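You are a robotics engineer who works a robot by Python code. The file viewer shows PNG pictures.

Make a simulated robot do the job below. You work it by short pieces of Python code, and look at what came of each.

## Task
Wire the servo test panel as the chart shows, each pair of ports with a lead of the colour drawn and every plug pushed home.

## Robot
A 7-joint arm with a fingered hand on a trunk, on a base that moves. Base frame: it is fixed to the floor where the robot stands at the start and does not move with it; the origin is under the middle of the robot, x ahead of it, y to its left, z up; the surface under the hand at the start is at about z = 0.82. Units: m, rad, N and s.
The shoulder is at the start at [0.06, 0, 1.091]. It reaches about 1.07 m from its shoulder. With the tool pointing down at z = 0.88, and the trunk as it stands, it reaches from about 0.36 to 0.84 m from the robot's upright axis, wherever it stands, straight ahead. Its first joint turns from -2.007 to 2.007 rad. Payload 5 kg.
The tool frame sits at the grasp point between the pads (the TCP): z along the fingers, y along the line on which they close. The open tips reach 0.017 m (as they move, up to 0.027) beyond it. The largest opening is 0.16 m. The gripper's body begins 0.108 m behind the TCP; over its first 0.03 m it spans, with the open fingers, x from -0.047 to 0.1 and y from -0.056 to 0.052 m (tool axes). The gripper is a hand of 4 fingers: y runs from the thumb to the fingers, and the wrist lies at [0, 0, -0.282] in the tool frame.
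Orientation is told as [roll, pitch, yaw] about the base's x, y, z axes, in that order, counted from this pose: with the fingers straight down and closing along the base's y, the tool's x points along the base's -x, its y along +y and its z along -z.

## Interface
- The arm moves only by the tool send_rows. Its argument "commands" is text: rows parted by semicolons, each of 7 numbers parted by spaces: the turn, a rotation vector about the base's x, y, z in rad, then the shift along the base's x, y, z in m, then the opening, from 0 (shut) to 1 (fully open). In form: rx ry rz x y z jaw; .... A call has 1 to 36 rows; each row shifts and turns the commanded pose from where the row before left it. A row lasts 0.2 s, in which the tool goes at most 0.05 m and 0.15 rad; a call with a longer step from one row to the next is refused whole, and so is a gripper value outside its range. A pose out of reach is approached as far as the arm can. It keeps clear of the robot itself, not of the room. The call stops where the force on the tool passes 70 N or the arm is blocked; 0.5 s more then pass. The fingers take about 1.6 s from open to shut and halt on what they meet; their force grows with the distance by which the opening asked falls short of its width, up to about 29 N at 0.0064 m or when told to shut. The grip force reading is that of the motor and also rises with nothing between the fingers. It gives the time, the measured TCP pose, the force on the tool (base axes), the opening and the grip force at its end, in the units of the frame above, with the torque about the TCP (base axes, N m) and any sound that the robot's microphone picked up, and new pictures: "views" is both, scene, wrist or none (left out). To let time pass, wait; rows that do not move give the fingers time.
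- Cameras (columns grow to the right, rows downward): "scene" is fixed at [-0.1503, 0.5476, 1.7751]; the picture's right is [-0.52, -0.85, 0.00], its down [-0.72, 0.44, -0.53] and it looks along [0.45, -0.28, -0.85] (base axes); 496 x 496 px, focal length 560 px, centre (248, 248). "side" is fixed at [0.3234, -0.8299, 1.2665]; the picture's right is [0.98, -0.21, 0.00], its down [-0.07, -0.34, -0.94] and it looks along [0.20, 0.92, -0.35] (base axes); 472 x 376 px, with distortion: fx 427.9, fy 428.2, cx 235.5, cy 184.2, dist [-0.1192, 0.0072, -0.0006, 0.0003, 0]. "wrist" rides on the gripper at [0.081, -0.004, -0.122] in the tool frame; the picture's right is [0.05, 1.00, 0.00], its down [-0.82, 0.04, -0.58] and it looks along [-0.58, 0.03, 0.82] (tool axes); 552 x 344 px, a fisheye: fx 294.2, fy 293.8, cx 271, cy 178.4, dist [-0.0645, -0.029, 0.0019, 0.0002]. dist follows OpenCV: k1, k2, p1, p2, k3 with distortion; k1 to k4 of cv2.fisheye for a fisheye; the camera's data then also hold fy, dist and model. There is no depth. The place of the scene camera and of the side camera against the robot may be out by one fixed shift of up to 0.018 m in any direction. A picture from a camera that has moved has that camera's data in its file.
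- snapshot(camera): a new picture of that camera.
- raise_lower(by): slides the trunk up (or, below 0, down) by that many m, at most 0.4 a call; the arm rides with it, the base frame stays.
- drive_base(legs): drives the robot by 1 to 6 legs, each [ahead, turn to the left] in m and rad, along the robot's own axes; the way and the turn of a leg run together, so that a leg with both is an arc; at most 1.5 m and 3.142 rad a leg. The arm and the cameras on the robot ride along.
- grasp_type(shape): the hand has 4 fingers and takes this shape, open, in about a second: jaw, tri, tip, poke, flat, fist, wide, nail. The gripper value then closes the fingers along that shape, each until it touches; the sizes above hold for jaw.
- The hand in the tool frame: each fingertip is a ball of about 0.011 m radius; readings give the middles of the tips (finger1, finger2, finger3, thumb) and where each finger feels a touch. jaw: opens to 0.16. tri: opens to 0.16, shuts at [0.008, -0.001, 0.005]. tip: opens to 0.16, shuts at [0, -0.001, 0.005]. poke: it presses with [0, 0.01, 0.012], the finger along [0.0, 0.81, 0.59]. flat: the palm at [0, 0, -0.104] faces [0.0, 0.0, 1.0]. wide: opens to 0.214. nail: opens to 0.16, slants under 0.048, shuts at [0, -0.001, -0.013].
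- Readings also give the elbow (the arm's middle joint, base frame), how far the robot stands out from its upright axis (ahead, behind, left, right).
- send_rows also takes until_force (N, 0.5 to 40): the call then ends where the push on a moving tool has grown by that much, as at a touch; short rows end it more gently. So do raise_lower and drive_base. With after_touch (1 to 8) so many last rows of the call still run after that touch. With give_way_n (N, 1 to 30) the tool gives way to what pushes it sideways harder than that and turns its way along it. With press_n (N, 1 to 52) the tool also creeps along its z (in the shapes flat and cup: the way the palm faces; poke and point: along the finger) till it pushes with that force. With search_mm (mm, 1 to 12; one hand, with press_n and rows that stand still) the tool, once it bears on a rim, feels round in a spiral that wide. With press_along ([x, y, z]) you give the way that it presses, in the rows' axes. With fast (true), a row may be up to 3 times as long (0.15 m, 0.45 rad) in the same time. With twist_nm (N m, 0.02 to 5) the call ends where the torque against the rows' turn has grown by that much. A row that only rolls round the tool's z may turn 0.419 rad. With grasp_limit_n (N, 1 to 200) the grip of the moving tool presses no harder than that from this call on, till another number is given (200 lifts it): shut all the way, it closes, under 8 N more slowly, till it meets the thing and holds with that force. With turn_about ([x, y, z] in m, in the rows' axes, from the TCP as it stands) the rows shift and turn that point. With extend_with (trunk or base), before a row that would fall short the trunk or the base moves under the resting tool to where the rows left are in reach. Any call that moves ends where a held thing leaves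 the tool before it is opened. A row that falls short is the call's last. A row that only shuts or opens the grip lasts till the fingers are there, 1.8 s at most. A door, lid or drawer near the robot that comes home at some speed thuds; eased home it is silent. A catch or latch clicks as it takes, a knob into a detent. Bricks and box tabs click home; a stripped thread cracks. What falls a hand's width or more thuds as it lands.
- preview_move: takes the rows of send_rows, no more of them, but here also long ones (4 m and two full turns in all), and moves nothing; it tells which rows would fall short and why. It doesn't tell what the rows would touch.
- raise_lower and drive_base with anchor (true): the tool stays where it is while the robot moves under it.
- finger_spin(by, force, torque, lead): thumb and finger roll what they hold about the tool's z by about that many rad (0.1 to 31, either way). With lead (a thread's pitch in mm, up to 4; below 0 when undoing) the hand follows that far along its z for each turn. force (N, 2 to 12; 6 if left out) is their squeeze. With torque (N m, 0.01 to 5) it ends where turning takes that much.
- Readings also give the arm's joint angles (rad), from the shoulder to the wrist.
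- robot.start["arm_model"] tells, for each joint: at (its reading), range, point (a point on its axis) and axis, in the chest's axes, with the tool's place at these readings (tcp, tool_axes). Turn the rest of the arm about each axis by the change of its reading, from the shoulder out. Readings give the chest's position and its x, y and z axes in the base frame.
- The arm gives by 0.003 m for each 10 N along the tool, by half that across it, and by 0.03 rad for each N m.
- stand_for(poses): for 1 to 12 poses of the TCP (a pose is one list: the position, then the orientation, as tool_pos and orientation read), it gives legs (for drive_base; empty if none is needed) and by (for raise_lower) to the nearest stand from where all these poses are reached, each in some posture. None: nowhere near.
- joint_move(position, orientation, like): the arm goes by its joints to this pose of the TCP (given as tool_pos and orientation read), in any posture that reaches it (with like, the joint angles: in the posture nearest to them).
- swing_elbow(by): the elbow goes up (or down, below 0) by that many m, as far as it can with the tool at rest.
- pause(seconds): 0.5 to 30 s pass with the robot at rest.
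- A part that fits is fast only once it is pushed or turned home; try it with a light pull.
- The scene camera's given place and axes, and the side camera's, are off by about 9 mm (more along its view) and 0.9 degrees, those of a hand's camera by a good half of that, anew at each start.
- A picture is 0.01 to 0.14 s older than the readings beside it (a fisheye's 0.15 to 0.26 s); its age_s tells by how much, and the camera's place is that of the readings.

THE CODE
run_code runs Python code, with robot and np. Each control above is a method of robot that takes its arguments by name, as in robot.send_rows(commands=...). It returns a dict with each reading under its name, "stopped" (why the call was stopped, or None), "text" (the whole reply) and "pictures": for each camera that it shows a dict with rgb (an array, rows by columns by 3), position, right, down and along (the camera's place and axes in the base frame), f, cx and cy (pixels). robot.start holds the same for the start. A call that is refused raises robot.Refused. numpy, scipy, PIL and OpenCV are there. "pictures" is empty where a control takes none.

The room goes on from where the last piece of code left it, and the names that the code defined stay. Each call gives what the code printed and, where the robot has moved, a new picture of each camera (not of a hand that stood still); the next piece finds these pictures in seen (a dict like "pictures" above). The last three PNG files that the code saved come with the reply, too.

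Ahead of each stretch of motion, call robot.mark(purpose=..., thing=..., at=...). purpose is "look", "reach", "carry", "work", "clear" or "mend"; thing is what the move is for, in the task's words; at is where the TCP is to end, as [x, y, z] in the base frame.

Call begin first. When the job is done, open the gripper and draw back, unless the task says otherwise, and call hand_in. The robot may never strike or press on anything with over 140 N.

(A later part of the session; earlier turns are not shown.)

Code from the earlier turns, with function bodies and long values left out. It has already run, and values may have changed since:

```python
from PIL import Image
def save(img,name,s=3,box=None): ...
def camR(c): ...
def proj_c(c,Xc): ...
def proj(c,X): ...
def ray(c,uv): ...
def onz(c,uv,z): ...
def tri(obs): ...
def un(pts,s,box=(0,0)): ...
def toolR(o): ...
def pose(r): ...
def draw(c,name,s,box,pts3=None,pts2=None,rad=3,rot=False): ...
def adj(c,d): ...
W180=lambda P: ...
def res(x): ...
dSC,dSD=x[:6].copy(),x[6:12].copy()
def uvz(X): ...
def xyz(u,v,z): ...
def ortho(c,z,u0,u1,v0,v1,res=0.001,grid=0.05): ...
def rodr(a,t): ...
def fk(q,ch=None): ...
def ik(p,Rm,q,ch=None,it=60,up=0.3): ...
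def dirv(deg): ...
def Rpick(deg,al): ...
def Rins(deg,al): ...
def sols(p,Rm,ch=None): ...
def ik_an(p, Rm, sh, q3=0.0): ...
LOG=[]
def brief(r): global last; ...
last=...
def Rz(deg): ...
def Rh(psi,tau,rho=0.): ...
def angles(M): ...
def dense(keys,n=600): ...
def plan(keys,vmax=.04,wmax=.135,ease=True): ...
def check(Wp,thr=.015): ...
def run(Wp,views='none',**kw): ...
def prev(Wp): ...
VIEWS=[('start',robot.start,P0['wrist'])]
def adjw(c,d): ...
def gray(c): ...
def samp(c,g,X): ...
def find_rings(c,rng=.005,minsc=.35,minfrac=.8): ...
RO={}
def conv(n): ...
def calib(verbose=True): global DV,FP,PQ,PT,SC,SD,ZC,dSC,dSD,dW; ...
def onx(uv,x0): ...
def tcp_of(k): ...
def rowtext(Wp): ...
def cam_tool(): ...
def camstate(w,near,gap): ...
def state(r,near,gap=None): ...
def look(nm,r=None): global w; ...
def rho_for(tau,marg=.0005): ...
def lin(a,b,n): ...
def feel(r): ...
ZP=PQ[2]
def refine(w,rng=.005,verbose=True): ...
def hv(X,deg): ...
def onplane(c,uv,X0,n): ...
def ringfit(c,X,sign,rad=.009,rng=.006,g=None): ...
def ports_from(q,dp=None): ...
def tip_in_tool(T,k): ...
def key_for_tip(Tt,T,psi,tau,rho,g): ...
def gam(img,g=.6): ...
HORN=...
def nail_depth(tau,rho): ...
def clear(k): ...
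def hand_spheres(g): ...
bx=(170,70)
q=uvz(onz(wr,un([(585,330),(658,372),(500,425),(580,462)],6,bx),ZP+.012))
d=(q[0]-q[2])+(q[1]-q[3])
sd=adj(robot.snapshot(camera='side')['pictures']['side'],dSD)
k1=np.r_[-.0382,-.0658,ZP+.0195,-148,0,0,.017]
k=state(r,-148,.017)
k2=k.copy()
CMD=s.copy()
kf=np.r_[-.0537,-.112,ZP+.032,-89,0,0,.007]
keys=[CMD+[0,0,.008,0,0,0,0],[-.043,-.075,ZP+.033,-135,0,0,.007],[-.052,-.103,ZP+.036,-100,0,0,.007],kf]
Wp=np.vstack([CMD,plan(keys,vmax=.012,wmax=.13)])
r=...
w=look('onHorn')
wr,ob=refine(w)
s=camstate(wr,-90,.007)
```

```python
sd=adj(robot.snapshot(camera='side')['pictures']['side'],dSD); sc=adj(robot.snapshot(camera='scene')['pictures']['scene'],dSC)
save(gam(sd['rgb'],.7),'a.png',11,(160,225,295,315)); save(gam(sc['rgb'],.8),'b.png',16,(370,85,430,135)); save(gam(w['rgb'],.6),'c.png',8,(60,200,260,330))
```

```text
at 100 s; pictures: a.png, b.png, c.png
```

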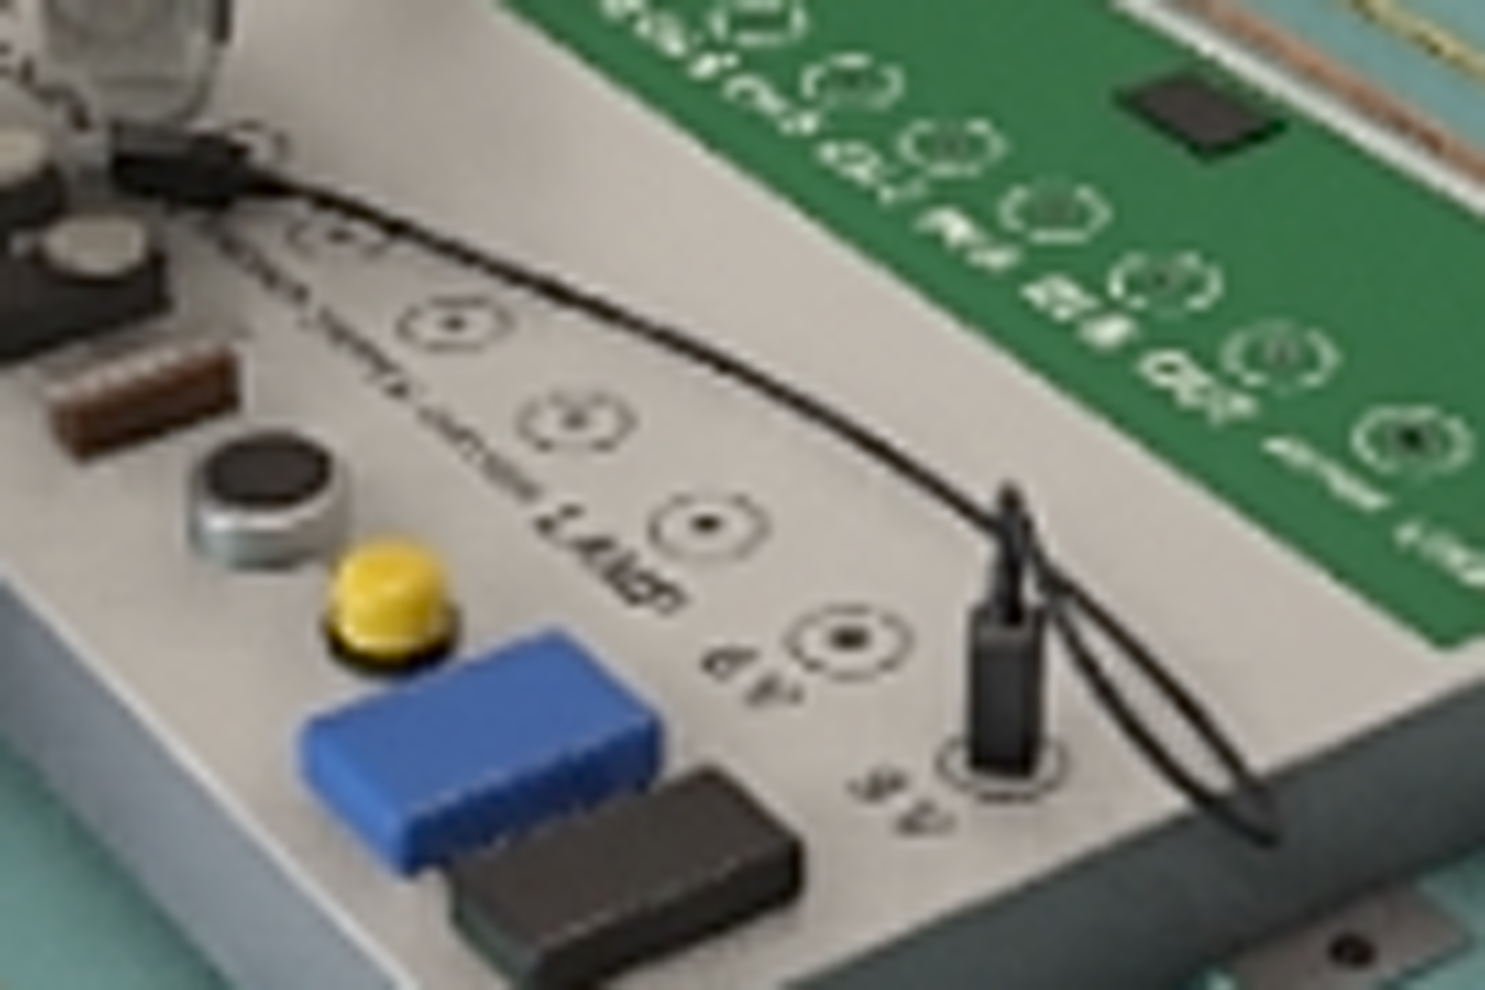

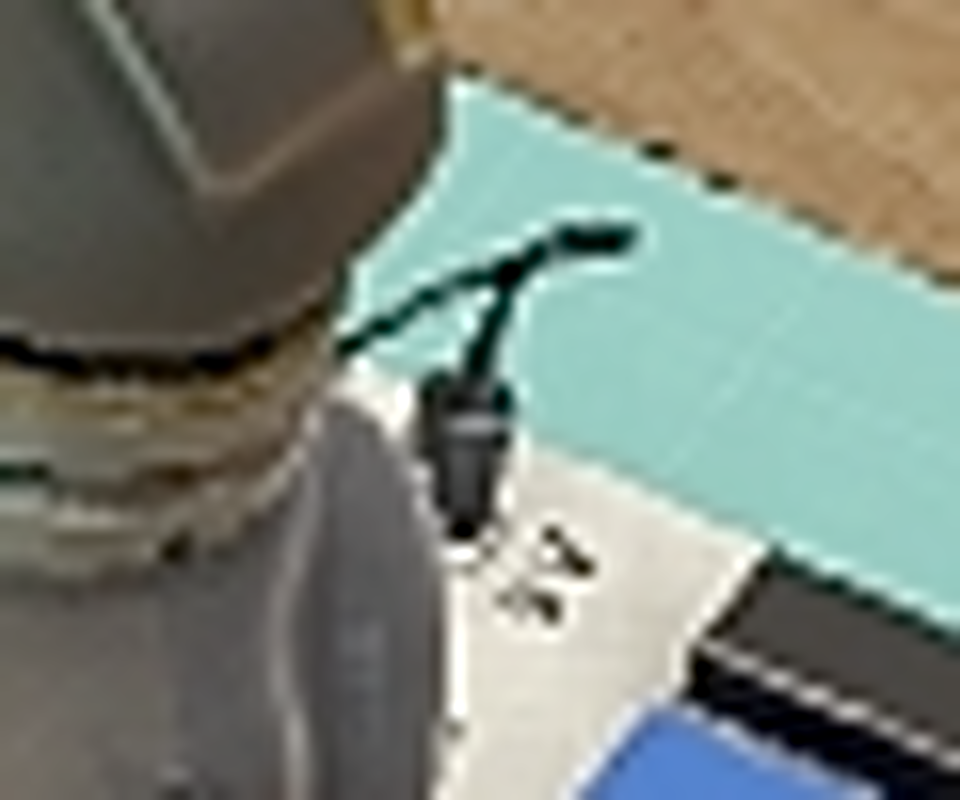

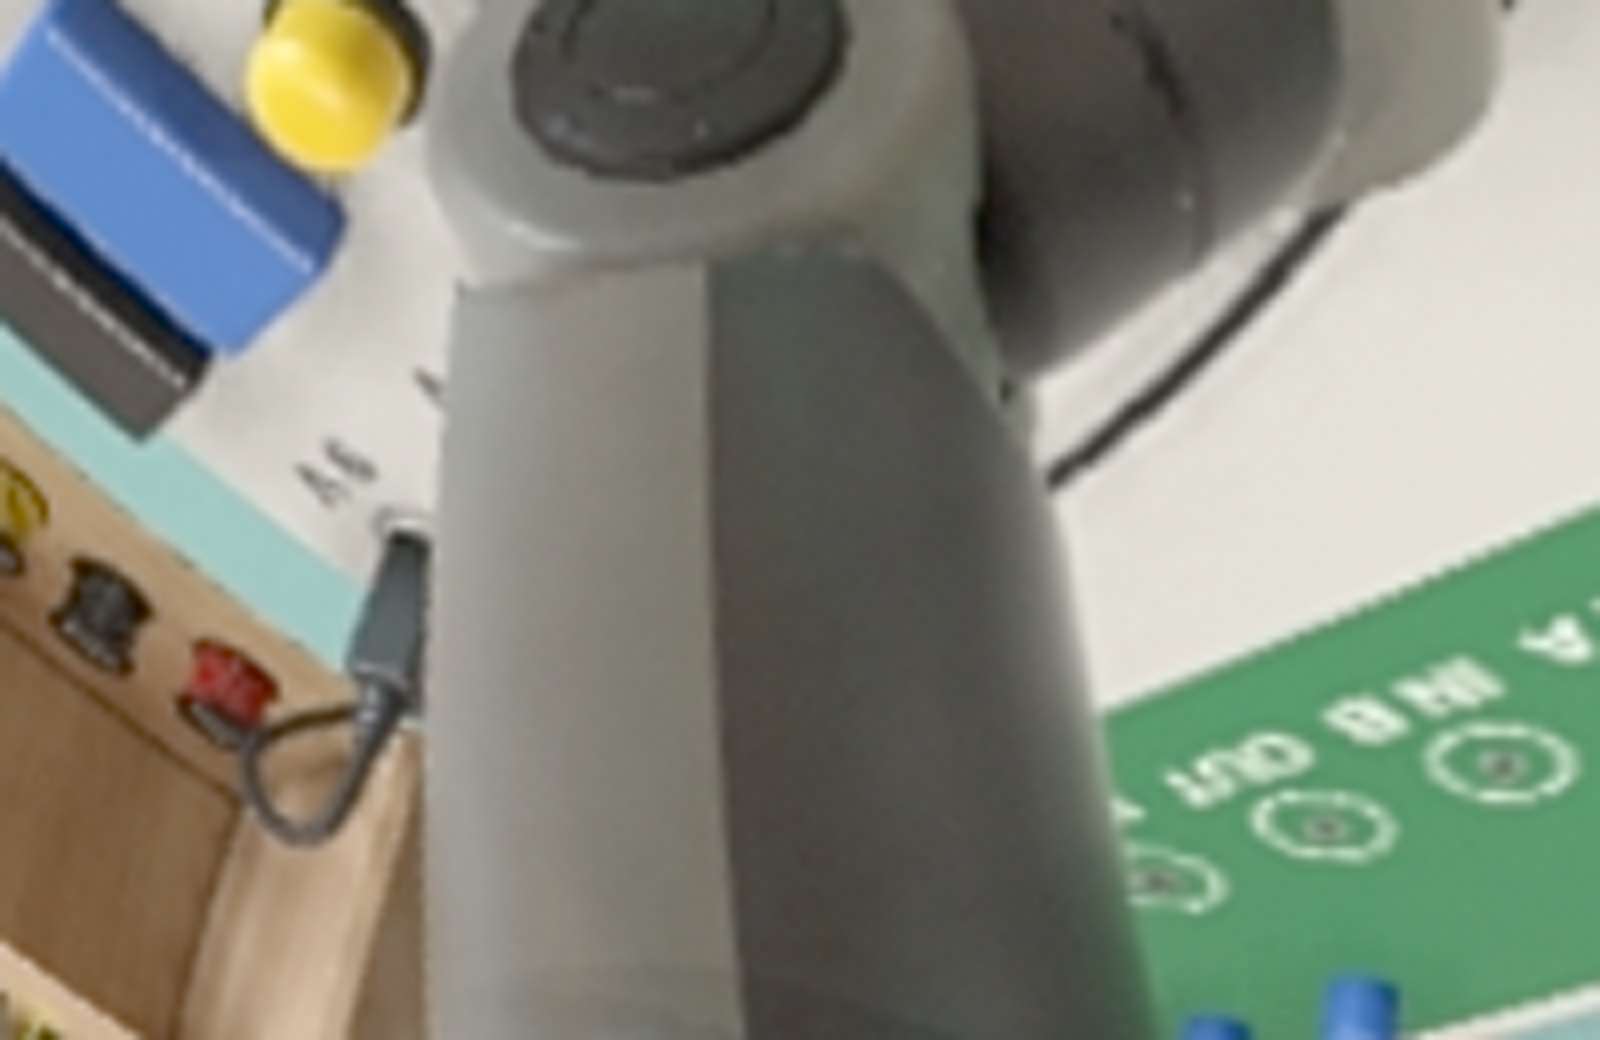

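```python
save(gam(w['rgb'],.45),'a.png',14,(245,100,315,180))
Image.fromarray(gam(ortho(wr,ZP+.012,-.08,-.01,-.11,-.045,.0001,.01),.45)).save('b.png')
```

```text
at 100 s; pictures: a.png, b.png
```

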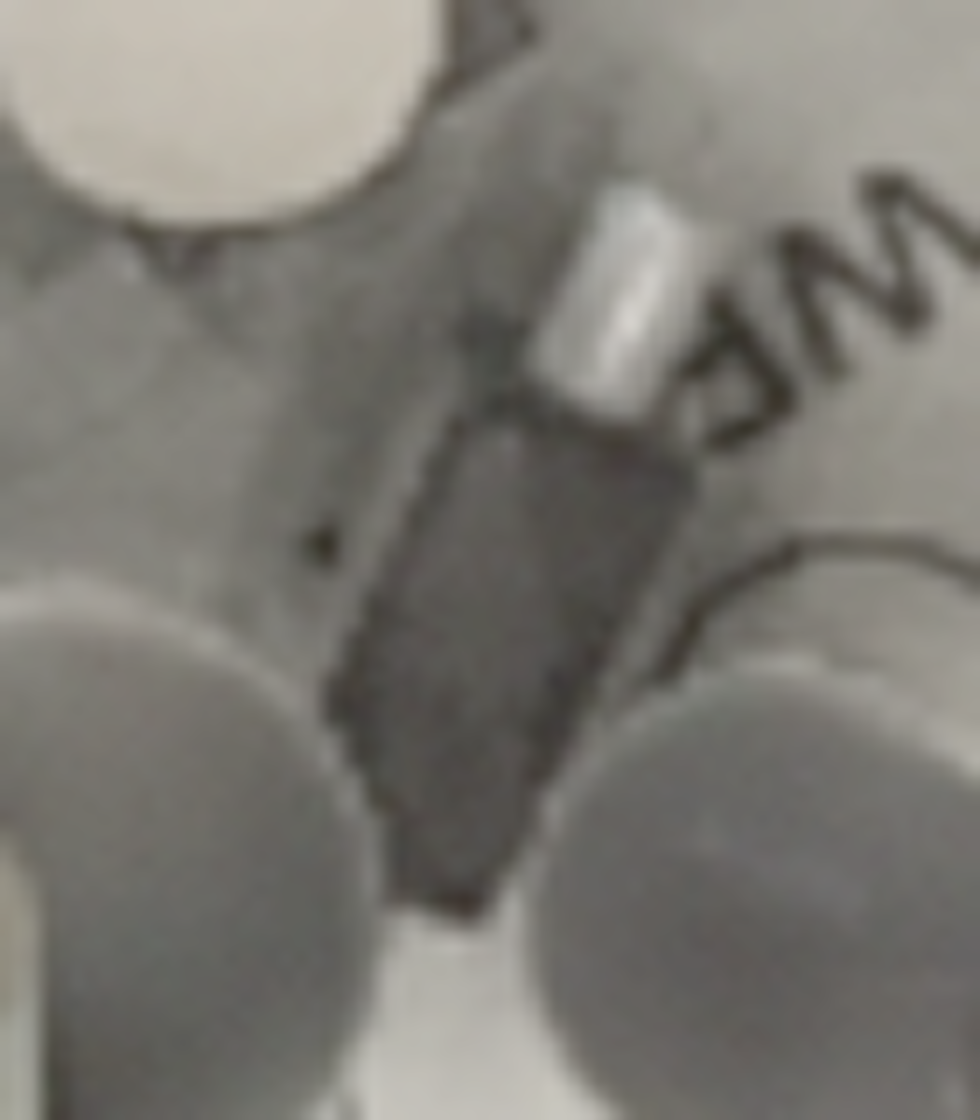

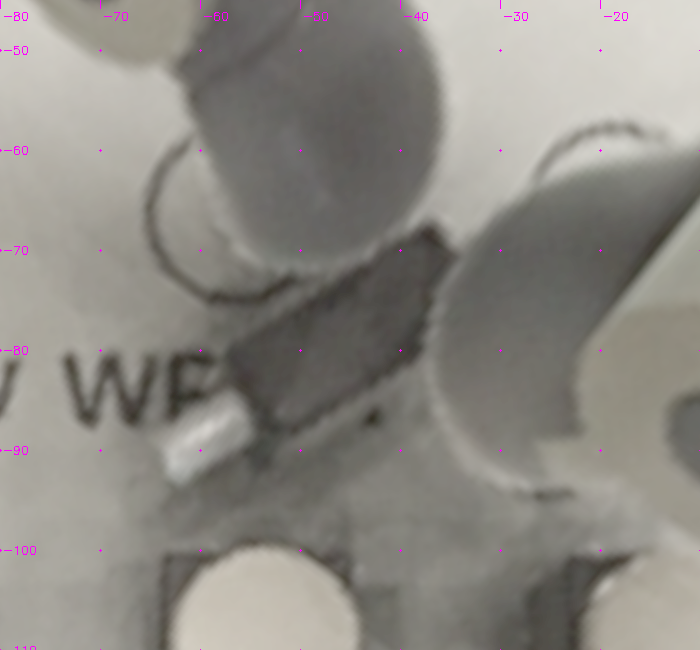

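```python
CMD=(camstate(w,-130,.016)+state(last,-130,.016))/2; print(CMD)
robot.mark(purpose='mend',thing='black lead',at=list(xyz(-.043,-.077,ZP+.02)))
k1=np.r_[-.0431,-.0765,ZP+.019,-148.5,0,-1,.016]
Wp=plan([CMD,np.r_[k1[:2],ZP+.027,-146,0,-1,.016],k1],vmax=.008,wmax=.1); check(Wp,.004)
r=run(np.vstack([Wp,Wp[-1]])); r=run(lin(k1,k1-[0,0,.008,0,0,0,0],7),until_force=3); feel(r)
k=state(r,-148,.016); k2=k.copy(); k2[6]=.007
r=run(np.vstack([k,k,k]),press_n=7); feel(r)
r=run(np.vstack([k,k2,k2,k2]),grasp_limit_n=4,press_n=7); feel(r)
w=look('pk4'); wr,ob=refine(w); s=camstate(wr,-148,.007); print(s-k1,s[2]-ZP); save(gam(w['rgb'],.6),'a.png',6,(170,70,390,220))
```

```text
[  -0.0448   -0.0793    0.8891 -130.0568   -0.0028    0.1654    0.016 ]
rows 6 tight: {'thumb/servos': (4, 6)}
t=101.9 uvz=[-0.0424 -0.0771  0.8803] F(uvz)=[ 0.1 -0.9  0.4] gap=0.0157 gf=0.1 q=[ 1.07  0.24 -0.02  2.27 -0.2   0.74 -1.07] stop=None
t=104.0 uvz=[-0.0429 -0.0755  0.874 ] F(uvz)=[-1.6  2.2  1.1] gap=0.0164 gf=0.1 q=[ 1.06  0.26 -0.02  2.27 -0.19  0.72 -1.06] stop=stopped in row 7: the force on the tool changed by as much as was asked; the commanded pose now lies on the row's line, as far along as the tool got
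['moment: [0.02, -0.03, 0.0]', 'fingertips: [[0.0302, 0.1239, -0.0147], [-0.0001, 0.019, 0.0051], [-0.0293, 0.1239, -0.0138], [0.0006, -0.0207, 0.004]]', 'touch: [-, -, -, [-0.004, -0.0321, 0.007]]', "joints allow a turn about the tool's z of: [6.283, -2.443]"]
t=104.5 uvz=[-0.0429 -0.0757  0.8736] F(uvz)=[-3.   1.9  7.7] gap=0.0169 gf=0.0 q=[ 1.06  0.26 -0.02  2.27 -0.2   0.72 -1.06] stop=None
['moment: [-0.04, 0.04, -0.04]', 'fingertips: [[0.0302, 0.1239, -0.0147], [-0.0001, 0.019, 0.0051], [-0.0293, 0.1239, -0.0138], [0.0006, -0.0207, 0.004]]', 'touch: [-, [-0.0011, 0.0159, 0.0185], -, [-0.0031, -0.0277, 0.0105]]', "joints allow a turn about the tool's z of: [6.283, -2.443]"]
t=105.6 uvz=[-0.0416 -0.0778  0.8739] F(uvz)=[ 0.1 -1.7  4.4] gap=0.0125 gf=3.2 q=[ 1.06  0.26 -0.02  2.27 -0.2   0.72 -1.06] stop=None
['moment: [-0.1, 0.07, -0.05]', 'fingertips: [[0.0302, 0.1142, -0.0056], [0.0003, 0.0152, 0.005], [-0.0298, 0.1132, -0.0067], [0.0, -0.0172, 0.0032]]', 'touch: [-, [-0.0001, 0.006, 0.0067], -, [-0.0021, -0.015, 0.014]]', "joints allow a turn about the tool's z of: [6.283, -2.443]"]
rings ['CH1', 'CH4', 'CH7', 'INA', 'INB', 'OUT', 'MOTOR', 'SHOULDER', 'ELBOW', 'GRIPPER', 'SWITCH', 'ENCODER', 'LAMP'] d [ 0.1 -0.9  1.   2.5  1.5 -0.8] rms 0.23
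[ 0.0004 -0.0007 -0.0053 -0.0812 -0.3471 -0.0216 -0.009 ] 0.013729617991795062
at 106 s; pictures: scene, wrist, side, a.png
```

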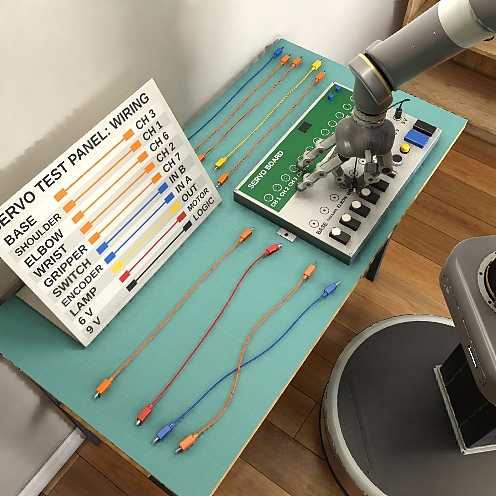

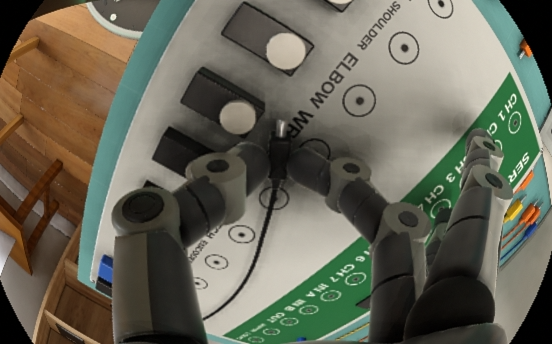

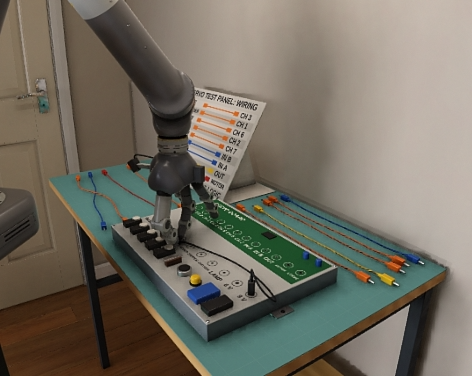

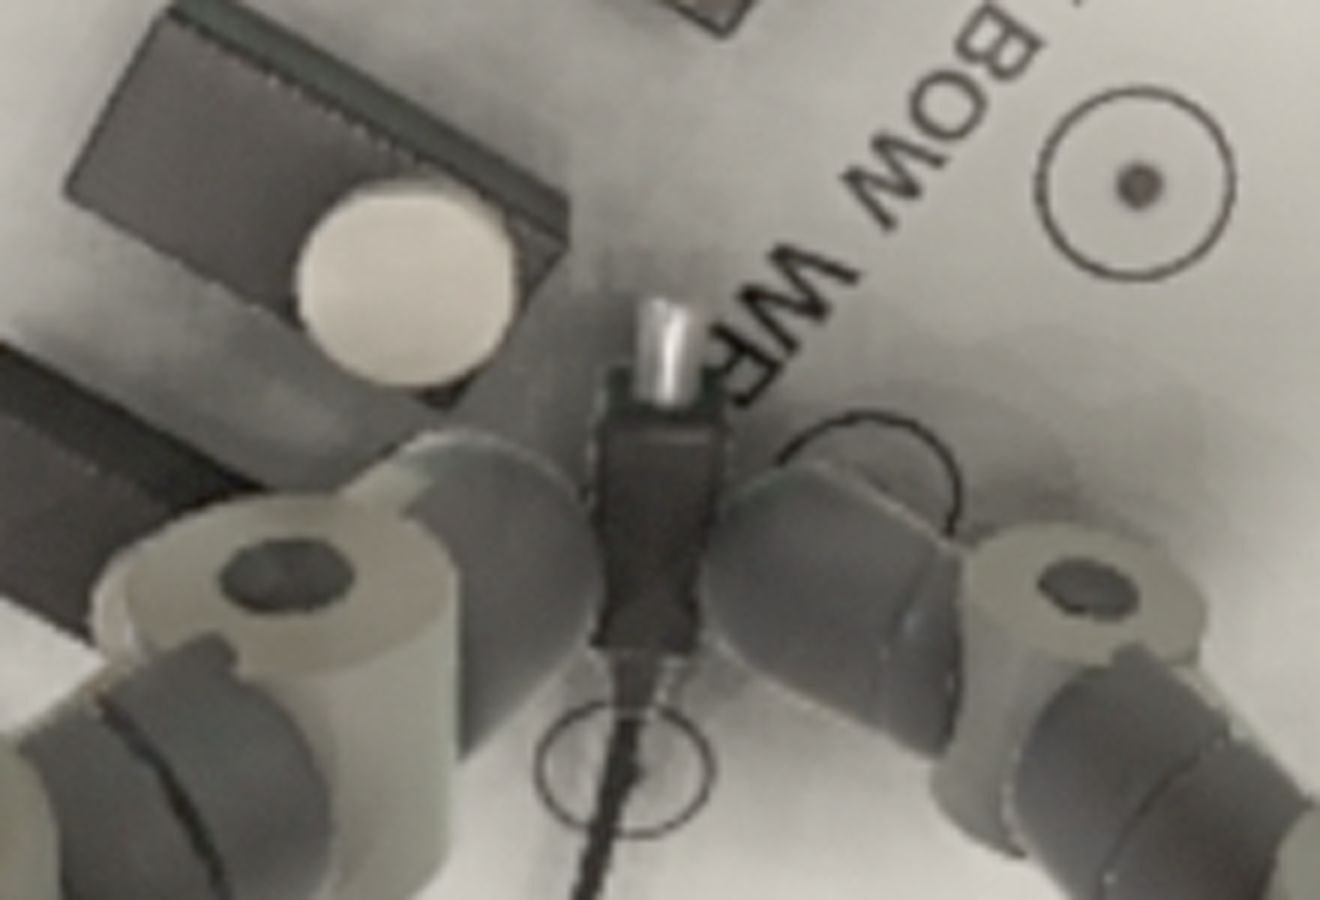

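```python
import inspect, time
print(s, CMD)
w=look('w_now')
sc=robot.snapshot(camera='scene')
sd=robot.snapshot(camera='side')
print(sc.keys())
```

```text
[  -0.0427   -0.0772    0.8702 -148.5812   -0.3471   -1.0216    0.007 ] [  -0.0448   -0.0793    0.8891 -130.0568   -0.0028    0.1654    0.016 ]
dict_keys(['stopped', 'text', 'taken', 'pictures'])
at 106 s; pictures: none, as the robot has not moved
```

```python
print(sc['pictures'].keys(), sd['pictures'].keys())
save(sc['pictures']['scene']['rgb'],'sc.png',2)
save(sd['pictures']['side']['rgb'],'sd.png',2)
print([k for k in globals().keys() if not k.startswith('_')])
```

```text
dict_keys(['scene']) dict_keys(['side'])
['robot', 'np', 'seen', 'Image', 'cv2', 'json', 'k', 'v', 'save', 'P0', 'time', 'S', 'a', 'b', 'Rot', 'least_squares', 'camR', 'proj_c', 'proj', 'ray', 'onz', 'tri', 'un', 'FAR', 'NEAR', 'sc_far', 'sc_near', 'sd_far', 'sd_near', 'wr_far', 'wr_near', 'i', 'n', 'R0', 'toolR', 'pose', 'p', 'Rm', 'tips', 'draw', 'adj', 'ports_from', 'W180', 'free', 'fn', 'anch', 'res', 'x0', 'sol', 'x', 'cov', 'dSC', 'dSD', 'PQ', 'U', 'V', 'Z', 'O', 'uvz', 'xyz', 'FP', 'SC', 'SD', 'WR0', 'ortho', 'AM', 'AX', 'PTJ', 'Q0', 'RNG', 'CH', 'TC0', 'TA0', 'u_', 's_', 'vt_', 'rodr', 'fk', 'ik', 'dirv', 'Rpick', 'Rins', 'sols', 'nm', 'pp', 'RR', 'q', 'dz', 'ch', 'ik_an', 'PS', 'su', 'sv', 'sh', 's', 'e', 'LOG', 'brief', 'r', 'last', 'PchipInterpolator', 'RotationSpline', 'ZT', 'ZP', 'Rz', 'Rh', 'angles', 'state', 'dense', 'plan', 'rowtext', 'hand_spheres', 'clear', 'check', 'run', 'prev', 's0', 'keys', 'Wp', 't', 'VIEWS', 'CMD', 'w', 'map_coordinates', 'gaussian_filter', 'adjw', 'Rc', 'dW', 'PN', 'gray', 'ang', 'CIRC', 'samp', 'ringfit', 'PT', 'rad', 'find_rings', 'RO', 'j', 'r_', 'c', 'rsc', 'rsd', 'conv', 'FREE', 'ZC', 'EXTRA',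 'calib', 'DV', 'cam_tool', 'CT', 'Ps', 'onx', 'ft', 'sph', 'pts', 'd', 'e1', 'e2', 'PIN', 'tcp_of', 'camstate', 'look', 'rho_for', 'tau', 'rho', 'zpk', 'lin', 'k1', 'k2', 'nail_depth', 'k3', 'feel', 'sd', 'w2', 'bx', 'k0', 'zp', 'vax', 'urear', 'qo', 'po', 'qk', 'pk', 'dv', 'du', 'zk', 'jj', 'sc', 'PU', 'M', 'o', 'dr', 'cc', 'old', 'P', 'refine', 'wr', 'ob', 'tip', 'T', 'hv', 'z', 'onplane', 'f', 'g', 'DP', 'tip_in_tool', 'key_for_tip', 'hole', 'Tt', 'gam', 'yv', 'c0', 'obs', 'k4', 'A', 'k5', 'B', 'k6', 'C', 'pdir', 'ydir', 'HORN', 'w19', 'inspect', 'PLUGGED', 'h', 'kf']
at 106 s; pictures: sc.png, sd.png
```

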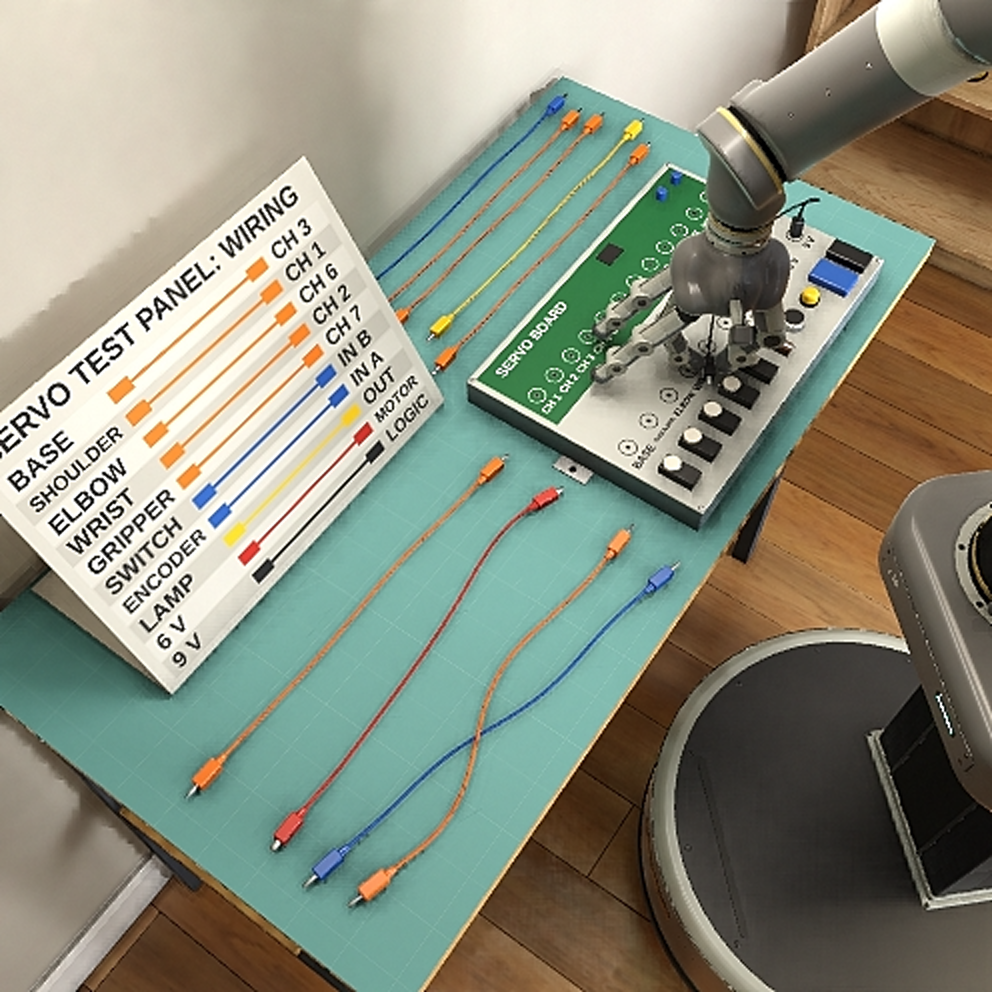

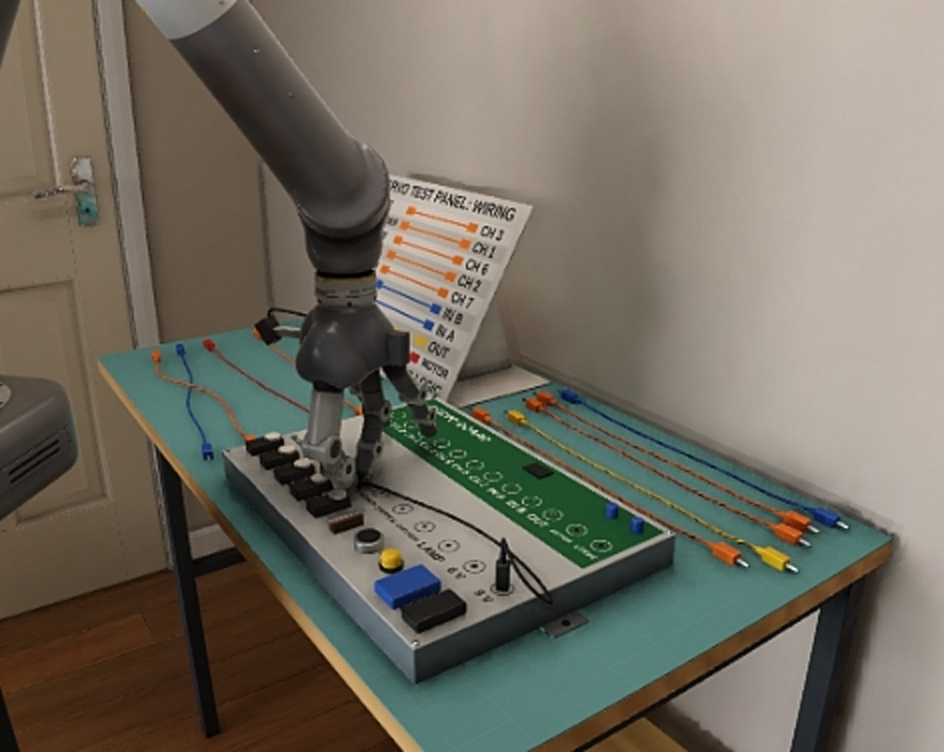

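```python
save(gam(w['rgb'],0.7),'w.png',2)
print(len(LOG))
for i,l in enumerate(LOG):
    if isinstance(l,dict):
        print(i, {k:(np.round(l[k],4).tolist() if k in l and l[k] is not None else None) for k in ['time','opening','grip_force'] if k in l})
        break
print(type(LOG[0]), LOG[0].keys() if isinstance(LOG[0],dict) else LOG[0])
print(last['text'])
```

```text
0
Traceback (most recent call last):
  File "code62", line 7, in <module>
    print(type(LOG[0]), LOG[0].keys() if isinstance(LOG[0],dict) else LOG[0])
               ~~~^^^
IndexError: list index out of range
at 106 s; pictures: w.png
```

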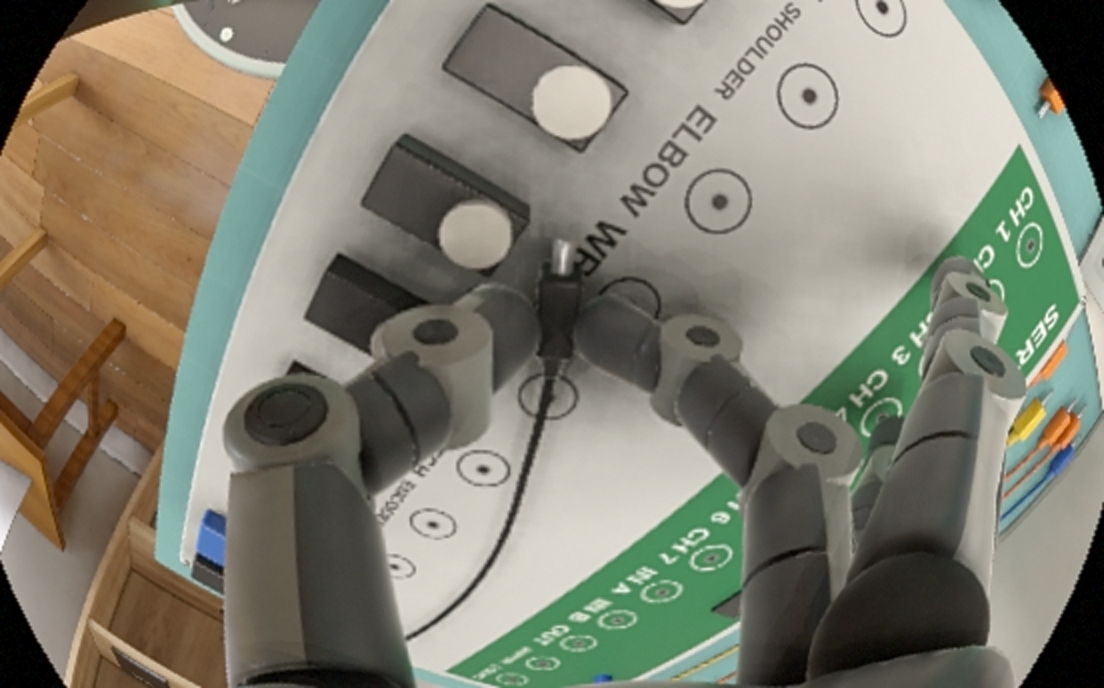

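```python
print(last['text'])
print(HORN)
CMD=s.copy(); CMD[2]-=0.002; CMD[3:6]=[-148.5,0,-1]
hc=np.array([-0.0537,-0.110]); pd=-118
tgt=hc+0.001*np.array([np.cos(np.radians(pd)),np.sin(np.radians(pd))])
k1=CMD.copy(); k1[2]=ZP+0.0137+0.008
k2=np.array([CMD[0]-0.001,CMD[1]-0.002,ZP+0.0137+0.0175,-146,0,-1,0.007])
k3=np.array([tgt[0],tgt[1],ZP+0.0137+0.0185,pd,0,-1,0.007])
Wp=plan([CMD,k1,k2,k3],vmax=0.008,wmax=0.10)
print(len(Wp)); print(np.round(np.array(Wp),4))
print(check(Wp,0.005))
```

```text
time_s: 105.6
tool_pos: [0.3579, -0.0484, 0.8739]
orientation: [-0.018, 0.004, -0.619]
contact_force: [-1.5, -0.8, 4.4]
mean force: [-0.73, 1.11, 6.27]
moment: [-0.1, 0.07, -0.05]
finger_gap: 0.0125
grasp_force: 3.2
shape: tip
fingertips: [[0.0302, 0.1142, -0.0056], [0.0003, 0.0152, 0.005], [-0.0298, 0.1132, -0.0067], [0.0, -0.0172, 0.0032]]
touch: [-, [-0.0001, 0.006, 0.0067], -, [-0.0021, -0.015, 0.014]]
joint angles: [1.065, 0.26, -0.024, 2.274, -0.197, 0.723, -1.059]
elbow: [0.1031, -0.0582, 1.4577]
joints allow a turn about the tool's z of: [6.283, -2.443]
trunk travel left (down, up): [-0.701, 0.289]
robot x, y, heading: [-0.0559, -0.1296, 1.16]
stands out: [0.372, 0.302, 0.345, 0.413]
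chest position: [-0.0561, -0.1277, 1.0913]
chest axes: [[0.3994, 0.9168, 0.0001], [-0.9168, 0.3994, -0.0001], [-0.0002, -0.0001, 1.0]]
[array([-0.1761, -0.1092,  0.8702]), array([-0.1353, -0.1096,  0.8697]), array([-0.0944, -0.11  ,  0.8696]), array([-0.0539, -0.1103,  0.8696]), array([-0.0129, -0.1101,  0.8695])]
10
[[  -0.0427   -0.0772    0.8682 -148.5       0.       -1.        0.007 ]
 [  -0.0427   -0.0772    0.8722 -148.5       0.       -1.        0.007 ]
 [  -0.0427   -0.0773    0.8802 -148.3747    0.       -1.        0.007 ]
 [  -0.0437   -0.0792    0.8877 -145.9749    0.       -1.        0.007 ]
 [  -0.0459   -0.0846    0.8881 -140.2459    0.       -1.        0.007 ]
 [  -0.0481   -0.0904    0.8884 -134.5168    0.       -1.        0.007 ]
 [  -0.0502   -0.0968    0.8886 -128.7878    0.       -1.        0.007 ]
 [  -0.0524   -0.1039    0.8887 -123.0587    0.       -1.        0.007 ]
 [  -0.0536   -0.1086    0.8887 -119.6466    0.       -1.        0.007 ]
 [  -0.0542   -0.1109    0.8887 -118.        0.       -1.        0.007 ]]
rows 9 tight: {'fing/panel': (1, 0), 'thumb/panel': (2, 0), 'thumb/servos': (2, 0), 'sp1/panel': (1, 0), 'sp3/panel': (1, 0)}
None
at 106 s; pictures: none, as the robot has not moved
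```

```python
robot.mark(purpose='carry',thing='black lead, second plug',at=list(map(float,tcp_of(k3)[0] if isinstance(tcp_of(k3),tuple) else tcp_of(k3))))
Wp2=list(Wp)+[k3,k3]
r=run(Wp2,views='wrist',grasp_limit_n=4)
CMD=k3.copy()
feel(r)
w=look('w_h1',r)
print(camstate(w,CMD,0.007))
```

```text
t=108.0 uvz=[-0.0552 -0.1097  0.8933] F(uvz)=[-0.  -0.1  0.3] gap=0.0116 gf=4.1 q=[ 1.12  0.14  0.04  2.37 -0.22  0.73 -1.56] stop=None
['moment: [0.01, -0.02, 0.03]', 'fingertips: [[0.0304, 0.1072, -0.0006], [0.0003, 0.0152, 0.005], [-0.0294, 0.1065, -0.0008], [-0.0002, -0.0174, 0.0037]]', 'touch: [-, [0.0001, 0.0063, 0.0059], -, [0.0002, -0.0058, 0.0062]]', "joints allow a turn about the tool's z of: [4.712, -1.571]"]
Traceback (most recent call last):
  File "code64", line 7, in <module>
    print(camstate(w,CMD,0.007))
          ~~~~~~~~^^^^^^^^^^^^^
  File "code16", line 37, in camstate
    M=camR(w)@camR(CT).T; p=w['position']-M@CT['position']; a=angles(M); a[0]+=360*np.round((near-a[0])/360)
                                                                         ~^^^
ValueError: setting an array element with a sequence.
at 108 s; pictures: scene, wrist, side
```

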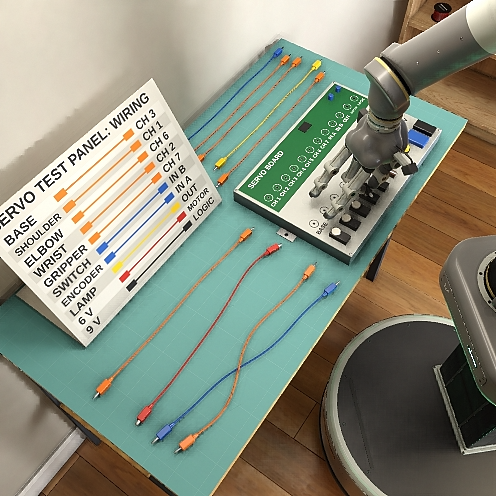

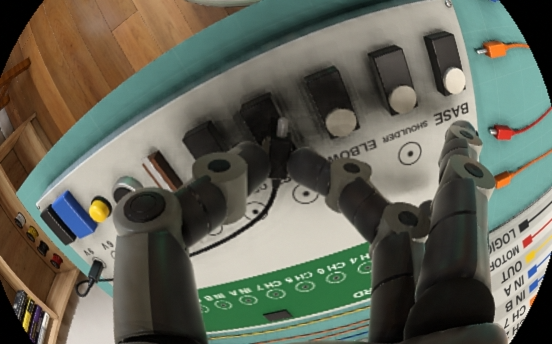

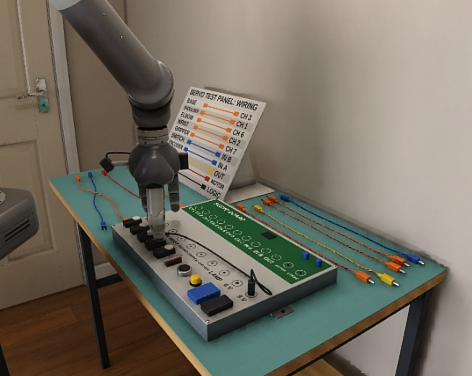

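```python
s=camstate(w,CMD[3],0.007); print(s)
save(gam(w['rgb'],0.6),'w.png',6,(210,85,360,205))
print(proj(w,xyz(-0.0539,-0.1103,ZP+0.0133)))
print(proj(w,xyz(-0.0944,-0.110,ZP+0.0133)))
```

```text
[  -0.0548   -0.1095    0.8876 -118.5743    0.0357   -0.9437    0.007 ]
[[276.0457 147.6046]]
[[340.3472 122.5067]]
at 108 s; pictures: w.png
```

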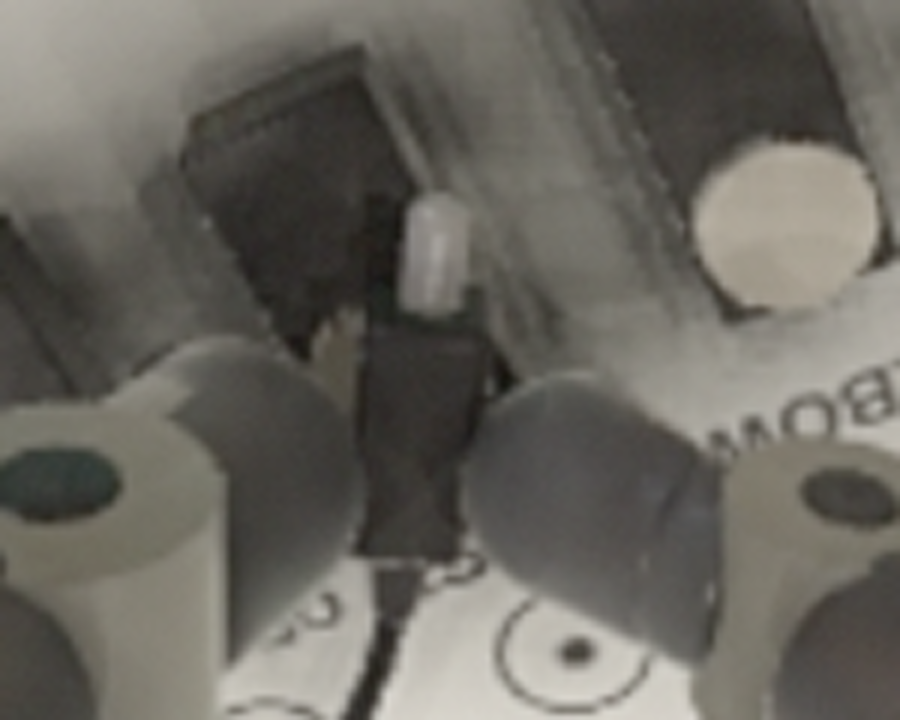

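```python
k=CMD.copy(); k[0]+=0.0012; k[1]-=0.0005; k[2]=0.8855
k2=k.copy(); k2[2]=0.8815
Wp=list(lin(CMD,k,2))+list(lin(k,k2,5))[1:]
print(np.round(np.array(Wp),4))
robot.mark(purpose='carry',thing='black lead, second plug',at=[float(x) for x in xyz(*k2[:3])])
r=run(Wp,until_force=1.8,views='wrist')
feel(r)
w=look('w_h2',r); s=camstate(w,CMD[3],0.007); print(s)
save(gam(w['rgb'],0.6),'w.png',6,(210,85,360,205))
```

```text
[[  -0.0542   -0.1109    0.8887 -118.        0.       -1.        0.007 ]
 [  -0.0536   -0.1111    0.8871 -118.        0.       -1.        0.007 ]
 [  -0.053    -0.1114    0.8855 -118.        0.       -1.        0.007 ]
 [  -0.053    -0.1114    0.8847 -118.        0.       -1.        0.007 ]
 [  -0.053    -0.1114    0.8839 -118.        0.       -1.        0.007 ]
 [  -0.053    -0.1114    0.8831 -118.        0.       -1.        0.007 ]
 [  -0.053    -0.1114    0.8823 -118.        0.       -1.        0.007 ]
 [  -0.053    -0.1114    0.8815 -118.        0.       -1.        0.007 ]]
t=109.8 uvz=[-0.0532 -0.1104  0.888 ] F(uvz)=[-0.3 -1.8  1.8] gap=0.0116 gf=3.9 q=[ 1.12  0.15  0.04  2.38 -0.22  0.72 -1.56] stop=stopped in row 6: the force on the tool changed by as much as was asked; the commanded pose now lies on the row's line, as far along as the tool got
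['moment: [0.02, 0.01, 0.0]', 'fingertips: [[0.0304, 0.1072, -0.0006], [0.0003, 0.0152, 0.005], [-0.0294, 0.1065, -0.0008], [-0.0002, -0.0174, 0.0037]]', 'touch: [-, [0.0004, 0.0072, 0.0056], -, [0.0005, -0.0059, 0.0066]]', "joints allow a turn about the tool's z of: [6.283, -1.571]"]
[  -0.0552   -0.1108    0.8832 -118.0089    0.0835   -0.8667    0.007 ]
at 110 s; pictures: scene, wrist, side, w.png
```

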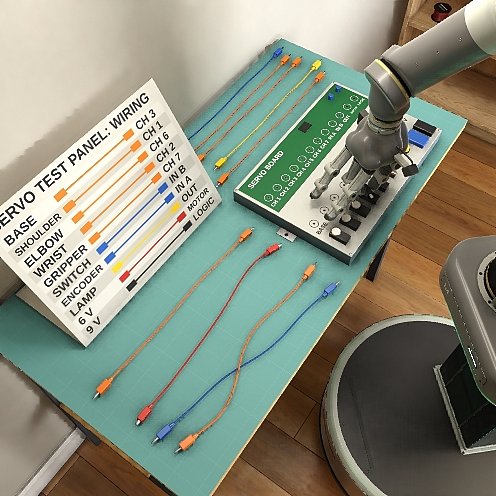

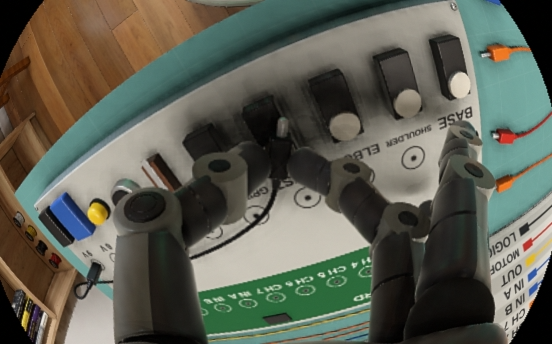

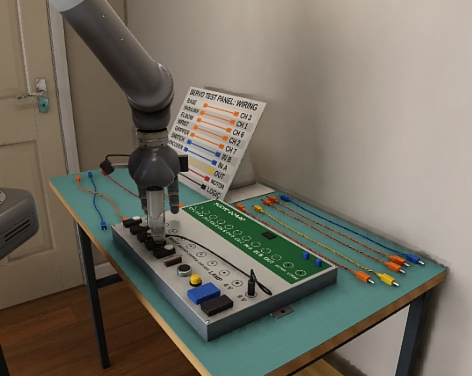

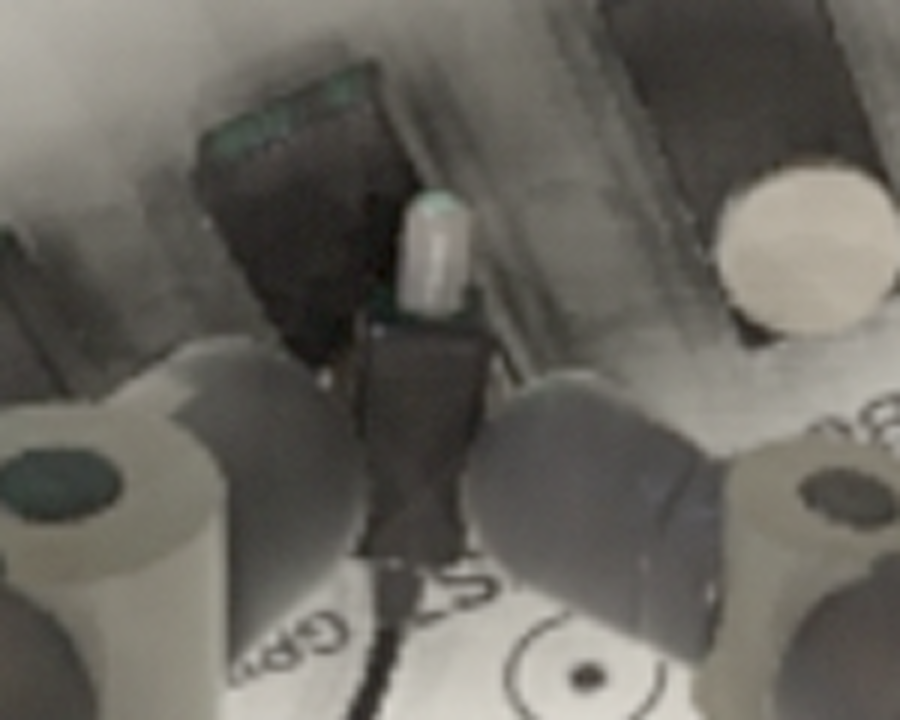

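```python
wr,ob=refine(w); sr=camstate(wr,CMD[3],0.007); print(sr)
CMD=np.array([-0.053,-0.1114,0.8825,-118,0,-1,0.007])
back=np.array([np.cos(np.radians(62)),np.sin(np.radians(62))])
k1=CMD.copy(); k1[6]=0.0155; k1[2]+=0.0005
k2=k1.copy(); k2[:2]+=0.003*back; k2[2]=ZP+0.025; k2[4]=-30; k2[5]=3
k3=k1.copy(); k3[:2]+=0.0068*back; k3[2]=ZP+0.0213; k3[4]=-63; k3[5]=7
Wp=plan([k1,k2,k3],vmax=0.02,wmax=0.125)
print(len(Wp)); check(Wp,0.008); 
print(prev([CMD]+list(Wp)))
```

```text
rings ['CH4', 'CH5', 'CH6', 'CH7', 'INA', 'INB', 'SHOULDER', 'WRIST', 'GRIPPER'] d [ 1.3 -1.1  1.8  0.8  2.4 -1.3] rms 0.13
[  -0.0539   -0.1103    0.8848 -118.0791   -0.0592   -0.8319    0.007 ]
12
rows 11 tight: {'fing/servos': (1, 11), 'thumb/panel': (8, 11), 'thumb/servos': (2, 11), 'thd/servos': (3, 11), 'thk/ctrl': (4, 11), 'sp3/panel': (6, 11)}
every row is in reach
every row is in reach
fingertips at the last pose, as now bent (base frame): [[0.33, 0.052, 0.92], [0.331, -0.036, 0.88], [0.358, 0.055, 0.867], [0.329, -0.068, 0.876]]
at 110 s; pictures: scene, wrist, side
```

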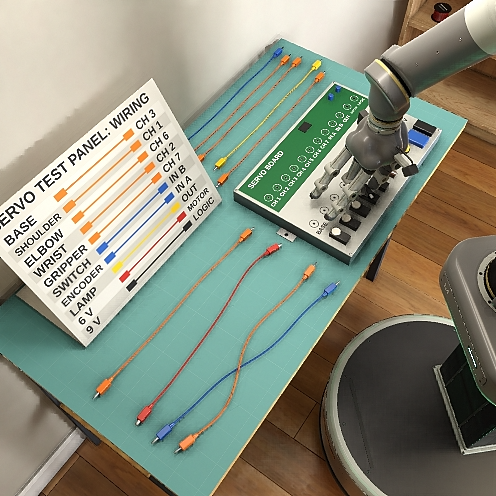

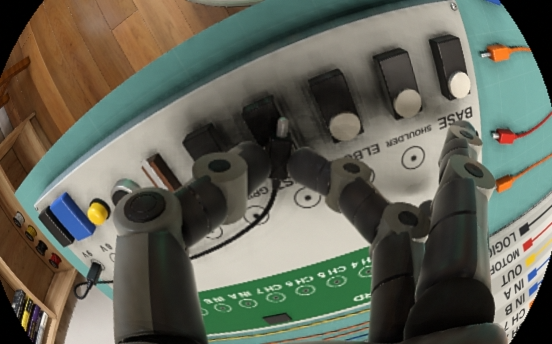

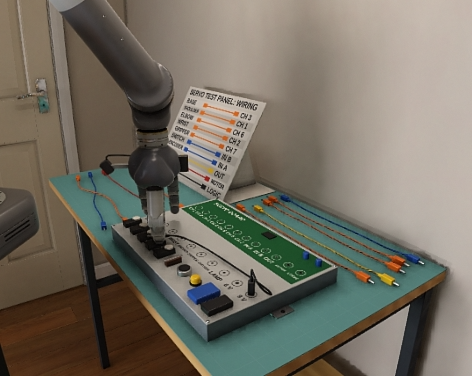

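```python
robot.mark(purpose='reach',thing='black lead, second plug',at=[float(x) for x in xyz(*k3[:3])])
r=run([CMD]+list(Wp)+[k3,k3],views='wrist')
CMD=k3.copy()
feel(r)
w=look('w_h3',r); s=camstate(w,CMD[3],CMD[6]); print(s)
save(gam(w['rgb'],0.6),'w.png',6,(210,85,360,205))
```

```text
t=113.5 uvz=[-0.0475 -0.1003  0.8817] F(uvz)=[-1.3  0.7 10.2] gap=0.0150 gf=0.1 q=[ 1.24  0.94  0.08  1.52 -0.72  2.23 -2.37] stop=None
['moment: [-0.29, -0.09, 0.01]', 'fingertips: [[0.0294, 0.1057, -0.0005], [0.0, 0.0175, 0.0053], [-0.0294, 0.1065, -0.0008], [-0.0001, -0.0164, 0.0025]]', 'touch: [-, [0.0024, 0.008, 0.0063], -, [-0.0095, -0.0281, -0.0014]]', "joints allow a turn about the tool's z of: [6.283, -1.047]"]
[  -0.0528   -0.1037    0.881  -118.4123  -63.0615    6.6285    0.0155]
at 113 s; pictures: scene, wrist, side, w.png
```

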